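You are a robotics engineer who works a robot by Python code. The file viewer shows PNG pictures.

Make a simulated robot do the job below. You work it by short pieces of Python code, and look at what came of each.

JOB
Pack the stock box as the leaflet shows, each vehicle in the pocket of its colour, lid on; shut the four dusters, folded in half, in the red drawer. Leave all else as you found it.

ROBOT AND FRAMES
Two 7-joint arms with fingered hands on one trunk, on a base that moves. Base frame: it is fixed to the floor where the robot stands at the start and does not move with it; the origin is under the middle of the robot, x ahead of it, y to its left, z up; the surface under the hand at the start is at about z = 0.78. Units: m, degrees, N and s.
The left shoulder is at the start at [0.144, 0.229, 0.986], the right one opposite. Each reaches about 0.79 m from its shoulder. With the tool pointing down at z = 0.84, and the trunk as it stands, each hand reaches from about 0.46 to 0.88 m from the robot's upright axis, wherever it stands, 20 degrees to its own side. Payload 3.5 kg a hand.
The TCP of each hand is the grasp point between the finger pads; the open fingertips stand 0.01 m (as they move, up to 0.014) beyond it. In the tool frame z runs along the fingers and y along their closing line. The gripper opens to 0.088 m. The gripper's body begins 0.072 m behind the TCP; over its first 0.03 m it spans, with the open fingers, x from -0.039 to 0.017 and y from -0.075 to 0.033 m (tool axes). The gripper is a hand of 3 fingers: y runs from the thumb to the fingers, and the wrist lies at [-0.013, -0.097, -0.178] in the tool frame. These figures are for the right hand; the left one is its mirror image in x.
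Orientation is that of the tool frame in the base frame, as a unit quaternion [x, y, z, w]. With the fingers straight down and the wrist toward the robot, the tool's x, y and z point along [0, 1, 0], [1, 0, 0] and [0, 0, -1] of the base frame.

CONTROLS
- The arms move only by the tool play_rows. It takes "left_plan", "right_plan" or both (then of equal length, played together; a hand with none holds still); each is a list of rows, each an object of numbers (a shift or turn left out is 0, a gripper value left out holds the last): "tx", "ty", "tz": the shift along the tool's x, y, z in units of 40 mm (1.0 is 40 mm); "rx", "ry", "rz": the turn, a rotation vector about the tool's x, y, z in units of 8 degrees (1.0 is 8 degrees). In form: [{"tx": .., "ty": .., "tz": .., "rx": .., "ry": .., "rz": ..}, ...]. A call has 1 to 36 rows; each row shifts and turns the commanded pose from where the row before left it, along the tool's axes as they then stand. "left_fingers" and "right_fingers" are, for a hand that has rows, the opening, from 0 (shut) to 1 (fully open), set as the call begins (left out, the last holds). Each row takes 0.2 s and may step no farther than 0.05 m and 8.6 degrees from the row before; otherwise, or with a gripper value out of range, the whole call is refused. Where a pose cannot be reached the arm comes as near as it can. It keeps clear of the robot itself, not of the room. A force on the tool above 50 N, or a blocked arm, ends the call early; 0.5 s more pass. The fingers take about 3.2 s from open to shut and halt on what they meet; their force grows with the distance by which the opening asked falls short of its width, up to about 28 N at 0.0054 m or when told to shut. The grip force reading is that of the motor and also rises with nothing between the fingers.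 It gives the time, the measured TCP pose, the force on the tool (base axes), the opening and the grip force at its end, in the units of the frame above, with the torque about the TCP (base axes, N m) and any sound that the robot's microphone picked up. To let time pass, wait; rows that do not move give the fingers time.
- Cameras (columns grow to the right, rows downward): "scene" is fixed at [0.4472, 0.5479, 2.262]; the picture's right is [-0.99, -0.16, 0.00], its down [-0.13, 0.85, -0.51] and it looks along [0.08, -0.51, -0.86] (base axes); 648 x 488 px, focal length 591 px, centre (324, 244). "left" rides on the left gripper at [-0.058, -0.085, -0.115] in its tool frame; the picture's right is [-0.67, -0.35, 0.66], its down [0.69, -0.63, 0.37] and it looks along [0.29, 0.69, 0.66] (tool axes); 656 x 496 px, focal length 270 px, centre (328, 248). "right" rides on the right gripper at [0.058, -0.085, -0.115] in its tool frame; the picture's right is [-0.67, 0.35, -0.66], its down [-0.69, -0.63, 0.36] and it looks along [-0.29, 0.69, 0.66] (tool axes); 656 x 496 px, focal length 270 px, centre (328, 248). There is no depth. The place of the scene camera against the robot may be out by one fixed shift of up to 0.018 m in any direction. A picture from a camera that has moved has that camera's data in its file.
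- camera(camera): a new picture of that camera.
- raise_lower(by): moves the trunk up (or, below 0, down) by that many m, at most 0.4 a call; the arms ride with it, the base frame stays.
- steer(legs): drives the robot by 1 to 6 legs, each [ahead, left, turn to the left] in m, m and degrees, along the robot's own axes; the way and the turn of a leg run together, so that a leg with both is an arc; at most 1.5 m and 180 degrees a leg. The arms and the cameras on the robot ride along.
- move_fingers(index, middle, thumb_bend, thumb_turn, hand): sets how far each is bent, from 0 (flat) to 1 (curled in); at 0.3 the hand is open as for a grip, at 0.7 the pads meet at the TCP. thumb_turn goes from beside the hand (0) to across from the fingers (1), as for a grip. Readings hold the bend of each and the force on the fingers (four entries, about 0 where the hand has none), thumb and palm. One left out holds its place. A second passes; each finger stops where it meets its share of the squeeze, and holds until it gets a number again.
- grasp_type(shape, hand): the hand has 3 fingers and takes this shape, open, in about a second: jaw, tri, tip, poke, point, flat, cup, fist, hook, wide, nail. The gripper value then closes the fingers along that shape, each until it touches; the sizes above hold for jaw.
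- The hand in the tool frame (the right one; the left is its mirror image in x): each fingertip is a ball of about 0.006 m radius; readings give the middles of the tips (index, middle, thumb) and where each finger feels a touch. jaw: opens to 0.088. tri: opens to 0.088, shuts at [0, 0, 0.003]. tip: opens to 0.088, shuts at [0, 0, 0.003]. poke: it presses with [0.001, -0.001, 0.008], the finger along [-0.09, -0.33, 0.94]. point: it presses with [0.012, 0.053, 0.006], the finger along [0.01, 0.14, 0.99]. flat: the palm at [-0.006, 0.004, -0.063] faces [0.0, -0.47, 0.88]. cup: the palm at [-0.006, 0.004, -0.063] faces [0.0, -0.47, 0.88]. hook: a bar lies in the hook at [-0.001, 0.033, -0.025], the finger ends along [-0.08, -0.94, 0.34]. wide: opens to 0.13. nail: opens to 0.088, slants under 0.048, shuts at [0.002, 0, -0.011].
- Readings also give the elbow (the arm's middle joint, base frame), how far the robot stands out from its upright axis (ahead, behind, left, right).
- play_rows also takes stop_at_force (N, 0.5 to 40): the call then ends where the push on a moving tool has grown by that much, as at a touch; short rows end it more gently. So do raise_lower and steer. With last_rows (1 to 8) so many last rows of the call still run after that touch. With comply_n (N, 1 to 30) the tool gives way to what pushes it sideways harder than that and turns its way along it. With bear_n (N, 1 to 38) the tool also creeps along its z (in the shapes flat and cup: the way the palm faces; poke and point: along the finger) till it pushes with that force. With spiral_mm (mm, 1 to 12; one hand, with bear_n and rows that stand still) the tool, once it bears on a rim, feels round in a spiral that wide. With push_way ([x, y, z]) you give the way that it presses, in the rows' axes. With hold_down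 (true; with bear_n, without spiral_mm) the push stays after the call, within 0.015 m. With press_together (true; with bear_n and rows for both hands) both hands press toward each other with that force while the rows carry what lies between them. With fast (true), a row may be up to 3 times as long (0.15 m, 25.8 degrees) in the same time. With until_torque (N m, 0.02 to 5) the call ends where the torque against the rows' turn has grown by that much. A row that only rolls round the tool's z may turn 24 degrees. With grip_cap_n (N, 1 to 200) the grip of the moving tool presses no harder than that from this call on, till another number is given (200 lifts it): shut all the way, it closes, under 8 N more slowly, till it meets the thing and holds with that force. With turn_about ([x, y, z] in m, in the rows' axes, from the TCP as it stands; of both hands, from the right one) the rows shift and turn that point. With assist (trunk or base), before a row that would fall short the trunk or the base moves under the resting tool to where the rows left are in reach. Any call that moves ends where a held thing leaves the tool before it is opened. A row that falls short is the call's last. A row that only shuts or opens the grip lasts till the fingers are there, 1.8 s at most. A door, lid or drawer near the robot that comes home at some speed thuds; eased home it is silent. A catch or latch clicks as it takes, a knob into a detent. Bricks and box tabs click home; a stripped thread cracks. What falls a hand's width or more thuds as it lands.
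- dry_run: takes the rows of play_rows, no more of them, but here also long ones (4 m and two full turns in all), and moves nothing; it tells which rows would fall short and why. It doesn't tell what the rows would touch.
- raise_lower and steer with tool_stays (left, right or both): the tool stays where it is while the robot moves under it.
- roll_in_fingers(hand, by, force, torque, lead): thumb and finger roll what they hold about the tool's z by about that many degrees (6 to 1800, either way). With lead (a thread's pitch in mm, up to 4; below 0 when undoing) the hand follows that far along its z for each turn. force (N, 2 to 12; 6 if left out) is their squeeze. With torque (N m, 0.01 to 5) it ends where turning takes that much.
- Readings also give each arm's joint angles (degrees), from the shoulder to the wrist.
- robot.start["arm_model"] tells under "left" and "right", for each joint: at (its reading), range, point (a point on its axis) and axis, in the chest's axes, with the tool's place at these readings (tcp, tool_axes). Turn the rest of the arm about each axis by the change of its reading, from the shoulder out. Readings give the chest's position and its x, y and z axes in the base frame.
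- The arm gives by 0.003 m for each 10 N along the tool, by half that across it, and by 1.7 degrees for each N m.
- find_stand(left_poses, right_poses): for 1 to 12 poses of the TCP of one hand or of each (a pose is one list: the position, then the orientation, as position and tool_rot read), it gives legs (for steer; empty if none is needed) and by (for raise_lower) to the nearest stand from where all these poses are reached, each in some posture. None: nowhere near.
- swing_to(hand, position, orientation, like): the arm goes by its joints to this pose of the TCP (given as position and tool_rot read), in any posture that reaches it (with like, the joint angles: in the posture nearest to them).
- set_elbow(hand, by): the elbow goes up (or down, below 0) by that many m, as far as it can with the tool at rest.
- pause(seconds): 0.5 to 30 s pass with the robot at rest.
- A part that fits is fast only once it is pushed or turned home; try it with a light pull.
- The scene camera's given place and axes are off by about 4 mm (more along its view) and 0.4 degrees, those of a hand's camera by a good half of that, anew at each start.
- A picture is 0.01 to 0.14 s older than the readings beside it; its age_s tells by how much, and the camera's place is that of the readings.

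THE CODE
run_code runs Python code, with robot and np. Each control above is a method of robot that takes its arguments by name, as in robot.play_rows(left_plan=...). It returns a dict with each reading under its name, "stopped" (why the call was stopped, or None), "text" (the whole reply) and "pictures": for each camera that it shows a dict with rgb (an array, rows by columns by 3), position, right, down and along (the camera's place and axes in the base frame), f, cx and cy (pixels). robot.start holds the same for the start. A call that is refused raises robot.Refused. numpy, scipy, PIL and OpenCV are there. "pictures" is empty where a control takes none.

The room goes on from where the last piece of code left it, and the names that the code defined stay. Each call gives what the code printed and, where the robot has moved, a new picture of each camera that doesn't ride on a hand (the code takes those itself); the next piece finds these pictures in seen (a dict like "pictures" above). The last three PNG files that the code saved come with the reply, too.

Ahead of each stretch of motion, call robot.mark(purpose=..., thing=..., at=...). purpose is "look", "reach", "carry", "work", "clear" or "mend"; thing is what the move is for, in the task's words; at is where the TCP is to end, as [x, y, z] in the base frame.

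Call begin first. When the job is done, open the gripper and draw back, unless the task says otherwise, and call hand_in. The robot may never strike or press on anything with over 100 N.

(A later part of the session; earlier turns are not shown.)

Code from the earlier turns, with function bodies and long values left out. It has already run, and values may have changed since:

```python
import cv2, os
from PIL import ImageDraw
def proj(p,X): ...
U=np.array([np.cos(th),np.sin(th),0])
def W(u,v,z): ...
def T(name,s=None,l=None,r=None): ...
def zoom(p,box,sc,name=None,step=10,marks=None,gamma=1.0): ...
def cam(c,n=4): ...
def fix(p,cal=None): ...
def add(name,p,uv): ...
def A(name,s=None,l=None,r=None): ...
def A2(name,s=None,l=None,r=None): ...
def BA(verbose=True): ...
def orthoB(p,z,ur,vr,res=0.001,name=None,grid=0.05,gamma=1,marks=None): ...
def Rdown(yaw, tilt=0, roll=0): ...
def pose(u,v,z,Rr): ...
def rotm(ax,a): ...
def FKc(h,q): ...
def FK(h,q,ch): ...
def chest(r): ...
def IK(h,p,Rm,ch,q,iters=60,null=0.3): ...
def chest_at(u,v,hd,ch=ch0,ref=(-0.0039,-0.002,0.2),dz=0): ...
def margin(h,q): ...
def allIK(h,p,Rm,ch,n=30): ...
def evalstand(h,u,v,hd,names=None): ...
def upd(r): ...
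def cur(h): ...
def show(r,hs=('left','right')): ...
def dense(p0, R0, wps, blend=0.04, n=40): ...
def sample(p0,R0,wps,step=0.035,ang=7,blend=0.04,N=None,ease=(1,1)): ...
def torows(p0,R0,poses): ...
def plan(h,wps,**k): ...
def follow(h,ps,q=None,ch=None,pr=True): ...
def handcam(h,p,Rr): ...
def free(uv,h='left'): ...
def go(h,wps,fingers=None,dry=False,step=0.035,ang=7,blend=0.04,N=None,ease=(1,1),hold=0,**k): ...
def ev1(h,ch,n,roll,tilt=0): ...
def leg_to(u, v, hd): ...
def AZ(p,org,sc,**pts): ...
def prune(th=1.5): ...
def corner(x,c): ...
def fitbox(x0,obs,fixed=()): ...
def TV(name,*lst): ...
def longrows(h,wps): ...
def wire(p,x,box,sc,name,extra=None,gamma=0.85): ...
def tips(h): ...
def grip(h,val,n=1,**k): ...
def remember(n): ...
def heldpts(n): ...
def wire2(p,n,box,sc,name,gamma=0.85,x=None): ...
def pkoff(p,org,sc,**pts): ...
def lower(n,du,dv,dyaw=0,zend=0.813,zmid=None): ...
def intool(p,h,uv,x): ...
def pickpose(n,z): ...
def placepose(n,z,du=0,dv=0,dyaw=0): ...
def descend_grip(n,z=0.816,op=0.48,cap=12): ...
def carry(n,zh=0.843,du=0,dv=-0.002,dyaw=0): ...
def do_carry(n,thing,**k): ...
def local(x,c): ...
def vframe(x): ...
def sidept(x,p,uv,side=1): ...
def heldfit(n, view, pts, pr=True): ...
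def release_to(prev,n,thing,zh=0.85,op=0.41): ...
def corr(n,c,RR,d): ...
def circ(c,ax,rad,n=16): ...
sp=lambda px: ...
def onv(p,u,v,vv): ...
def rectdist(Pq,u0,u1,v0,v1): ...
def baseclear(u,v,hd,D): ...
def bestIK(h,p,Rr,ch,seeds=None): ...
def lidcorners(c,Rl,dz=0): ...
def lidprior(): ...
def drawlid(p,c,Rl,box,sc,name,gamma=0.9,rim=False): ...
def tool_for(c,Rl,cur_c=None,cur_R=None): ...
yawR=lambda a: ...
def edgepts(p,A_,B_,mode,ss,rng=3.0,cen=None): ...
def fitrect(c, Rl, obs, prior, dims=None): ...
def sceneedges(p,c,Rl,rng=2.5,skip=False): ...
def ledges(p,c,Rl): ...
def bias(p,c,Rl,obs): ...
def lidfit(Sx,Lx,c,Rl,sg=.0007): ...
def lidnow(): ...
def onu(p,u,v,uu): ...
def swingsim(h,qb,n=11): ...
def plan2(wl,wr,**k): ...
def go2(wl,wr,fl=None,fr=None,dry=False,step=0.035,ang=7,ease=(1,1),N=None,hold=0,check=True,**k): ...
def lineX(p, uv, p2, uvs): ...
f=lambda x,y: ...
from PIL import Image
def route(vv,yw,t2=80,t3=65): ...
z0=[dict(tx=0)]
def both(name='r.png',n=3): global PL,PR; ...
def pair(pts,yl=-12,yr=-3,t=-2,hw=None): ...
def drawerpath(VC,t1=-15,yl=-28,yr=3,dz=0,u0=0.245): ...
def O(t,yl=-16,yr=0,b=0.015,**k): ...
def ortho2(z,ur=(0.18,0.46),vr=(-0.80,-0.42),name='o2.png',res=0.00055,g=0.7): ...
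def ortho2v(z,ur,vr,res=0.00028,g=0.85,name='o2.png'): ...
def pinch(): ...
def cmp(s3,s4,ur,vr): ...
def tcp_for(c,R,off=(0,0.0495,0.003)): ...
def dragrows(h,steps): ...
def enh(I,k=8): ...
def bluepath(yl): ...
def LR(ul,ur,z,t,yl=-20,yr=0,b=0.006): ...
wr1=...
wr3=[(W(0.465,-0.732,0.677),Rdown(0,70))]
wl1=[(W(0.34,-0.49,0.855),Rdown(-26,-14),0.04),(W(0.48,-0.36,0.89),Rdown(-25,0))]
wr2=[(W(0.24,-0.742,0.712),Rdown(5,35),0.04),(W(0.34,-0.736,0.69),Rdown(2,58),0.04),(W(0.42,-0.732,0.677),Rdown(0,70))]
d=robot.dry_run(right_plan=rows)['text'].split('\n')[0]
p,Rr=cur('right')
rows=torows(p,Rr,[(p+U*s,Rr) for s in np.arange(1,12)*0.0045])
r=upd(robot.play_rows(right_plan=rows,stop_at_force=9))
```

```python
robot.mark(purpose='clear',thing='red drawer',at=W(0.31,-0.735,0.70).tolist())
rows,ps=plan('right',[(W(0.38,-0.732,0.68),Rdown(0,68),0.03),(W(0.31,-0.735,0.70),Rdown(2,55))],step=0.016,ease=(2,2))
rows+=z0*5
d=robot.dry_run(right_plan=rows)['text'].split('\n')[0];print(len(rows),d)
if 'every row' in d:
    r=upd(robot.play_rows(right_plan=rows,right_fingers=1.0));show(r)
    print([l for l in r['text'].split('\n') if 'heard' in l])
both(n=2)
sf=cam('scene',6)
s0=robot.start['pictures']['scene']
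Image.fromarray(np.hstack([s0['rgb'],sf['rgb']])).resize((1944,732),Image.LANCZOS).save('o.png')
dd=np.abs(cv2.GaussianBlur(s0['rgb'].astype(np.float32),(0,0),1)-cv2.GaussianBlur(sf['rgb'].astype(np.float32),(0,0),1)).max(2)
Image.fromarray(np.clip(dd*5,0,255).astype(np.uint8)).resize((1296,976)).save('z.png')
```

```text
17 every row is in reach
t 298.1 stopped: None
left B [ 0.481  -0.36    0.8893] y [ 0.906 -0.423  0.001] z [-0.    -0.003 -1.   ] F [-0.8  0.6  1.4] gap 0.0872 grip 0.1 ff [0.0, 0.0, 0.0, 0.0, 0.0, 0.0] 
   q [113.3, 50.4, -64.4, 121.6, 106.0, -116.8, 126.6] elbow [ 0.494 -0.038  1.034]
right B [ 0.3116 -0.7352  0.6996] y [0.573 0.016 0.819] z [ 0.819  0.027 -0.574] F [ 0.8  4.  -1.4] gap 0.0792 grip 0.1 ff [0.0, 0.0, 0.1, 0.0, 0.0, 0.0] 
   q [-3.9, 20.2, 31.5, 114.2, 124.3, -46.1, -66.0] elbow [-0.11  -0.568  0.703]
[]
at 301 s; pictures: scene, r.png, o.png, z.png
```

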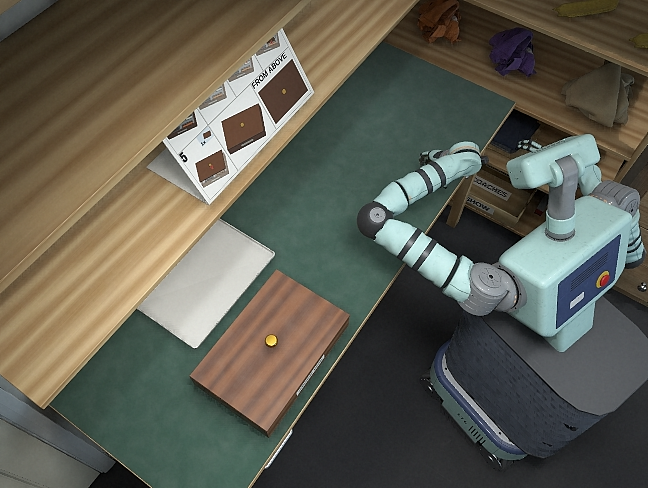

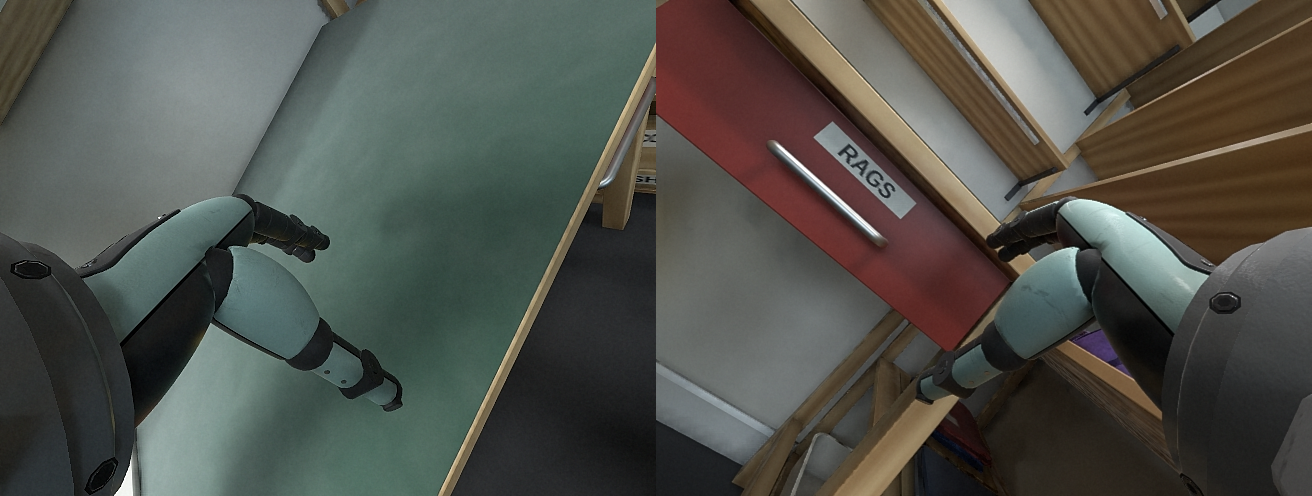

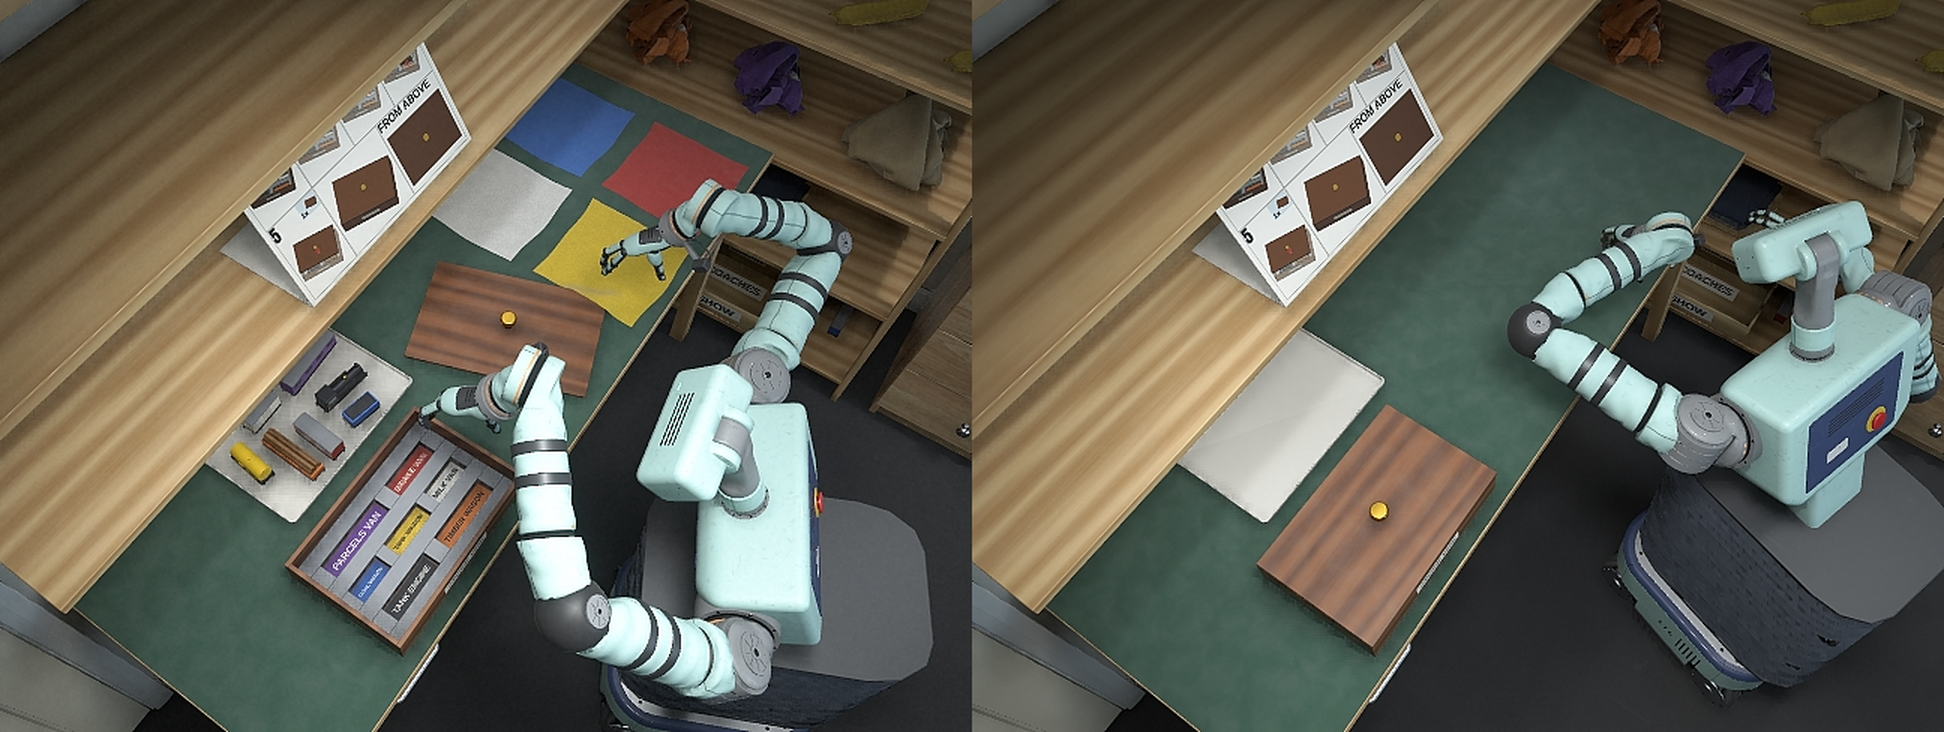

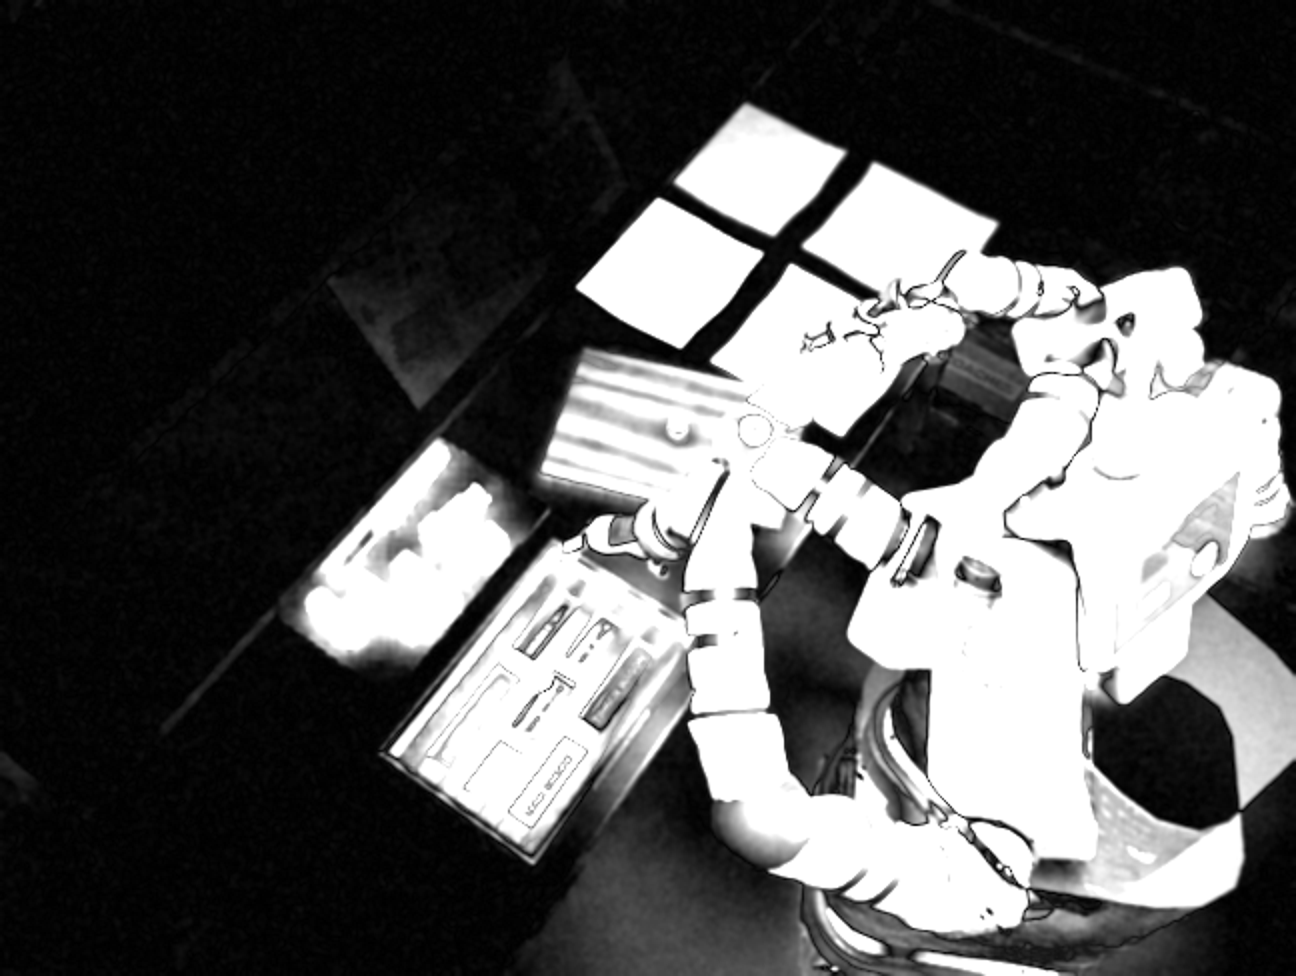

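```python
both(n=3)
bar=[W(0.4305,v,0.683) for v in (-0.565,-0.59,-0.616,-0.64,-0.665)]
ims=[]
for P,box in ((PL,(560,60,656,220)),(PR,(90,110,260,270))):
    I=Image.fromarray(P['rgb']).crop(box);sc=5;I=I.resize((I.width*sc,I.height*sc),Image.LANCZOS);D=ImageDraw.Draw(I)
    for X in bar:
        x,y=(proj(fix(P),X)-box[:2])*sc;D.ellipse([x-4,y-4,x+4,y+4],outline=(0,255,0))
    ims.append(np.array(I))
Image.fromarray(np.hstack(ims)).save('z.png')
```

```text
at 304 s; pictures: r.png, z.png
```

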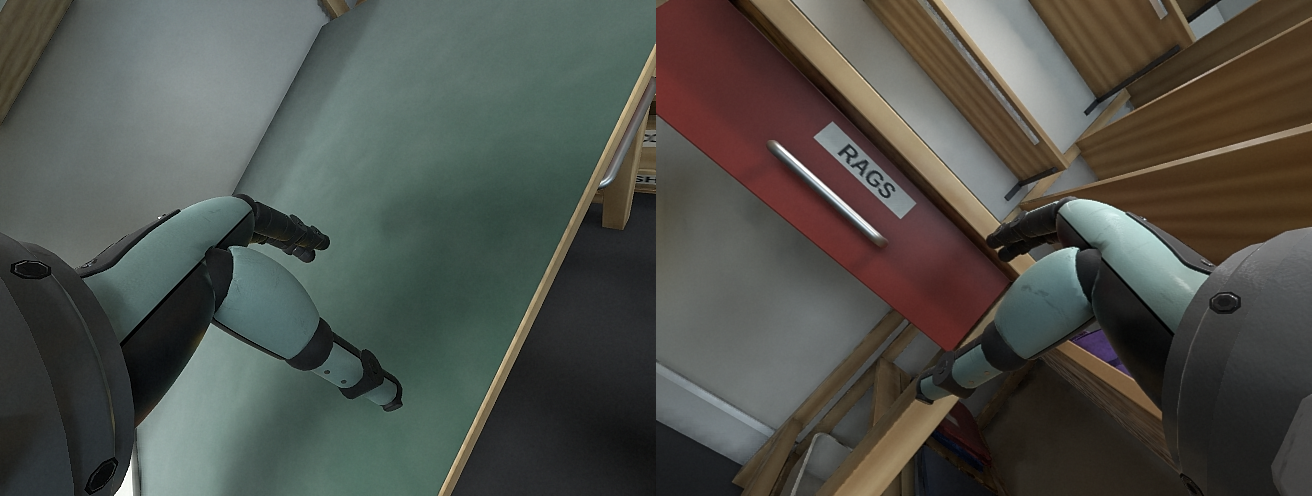

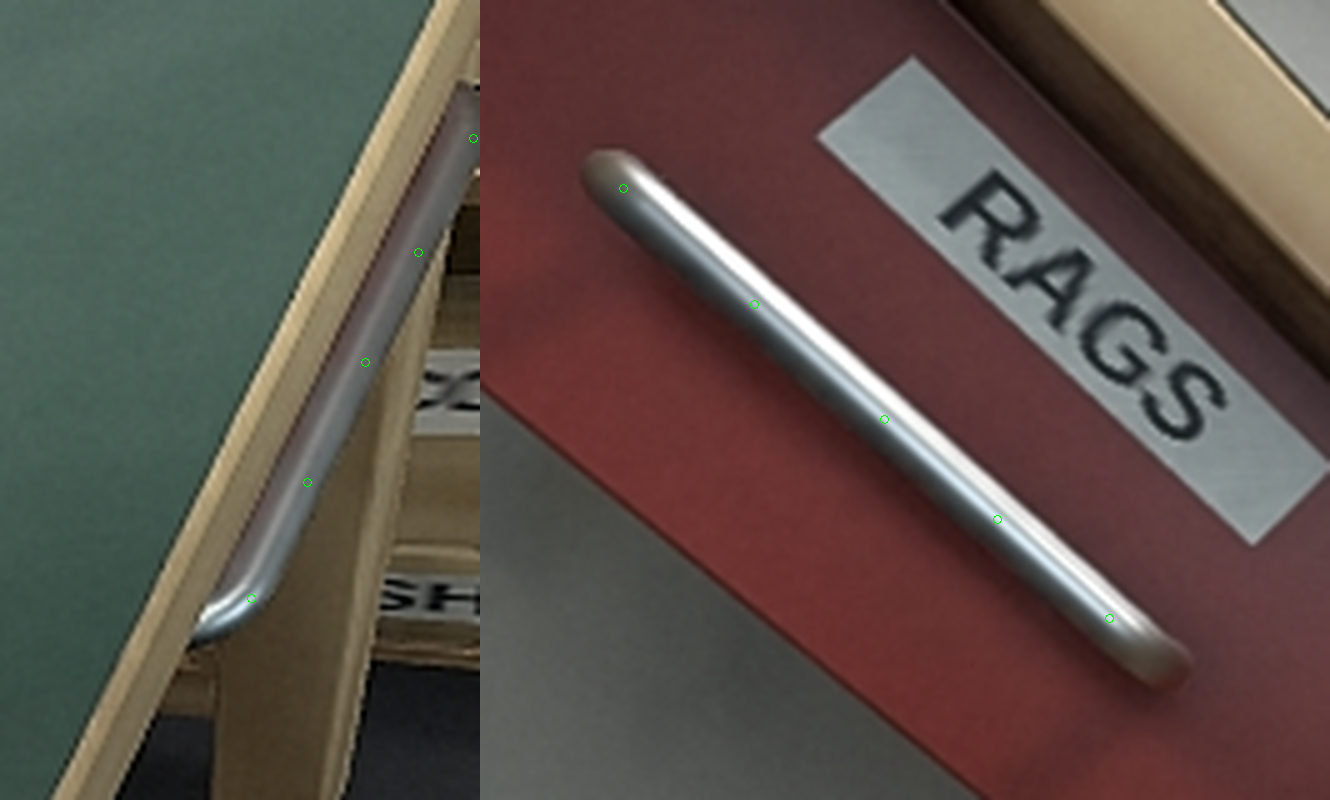

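Request:
hand_in()

```text
Handed in.
```

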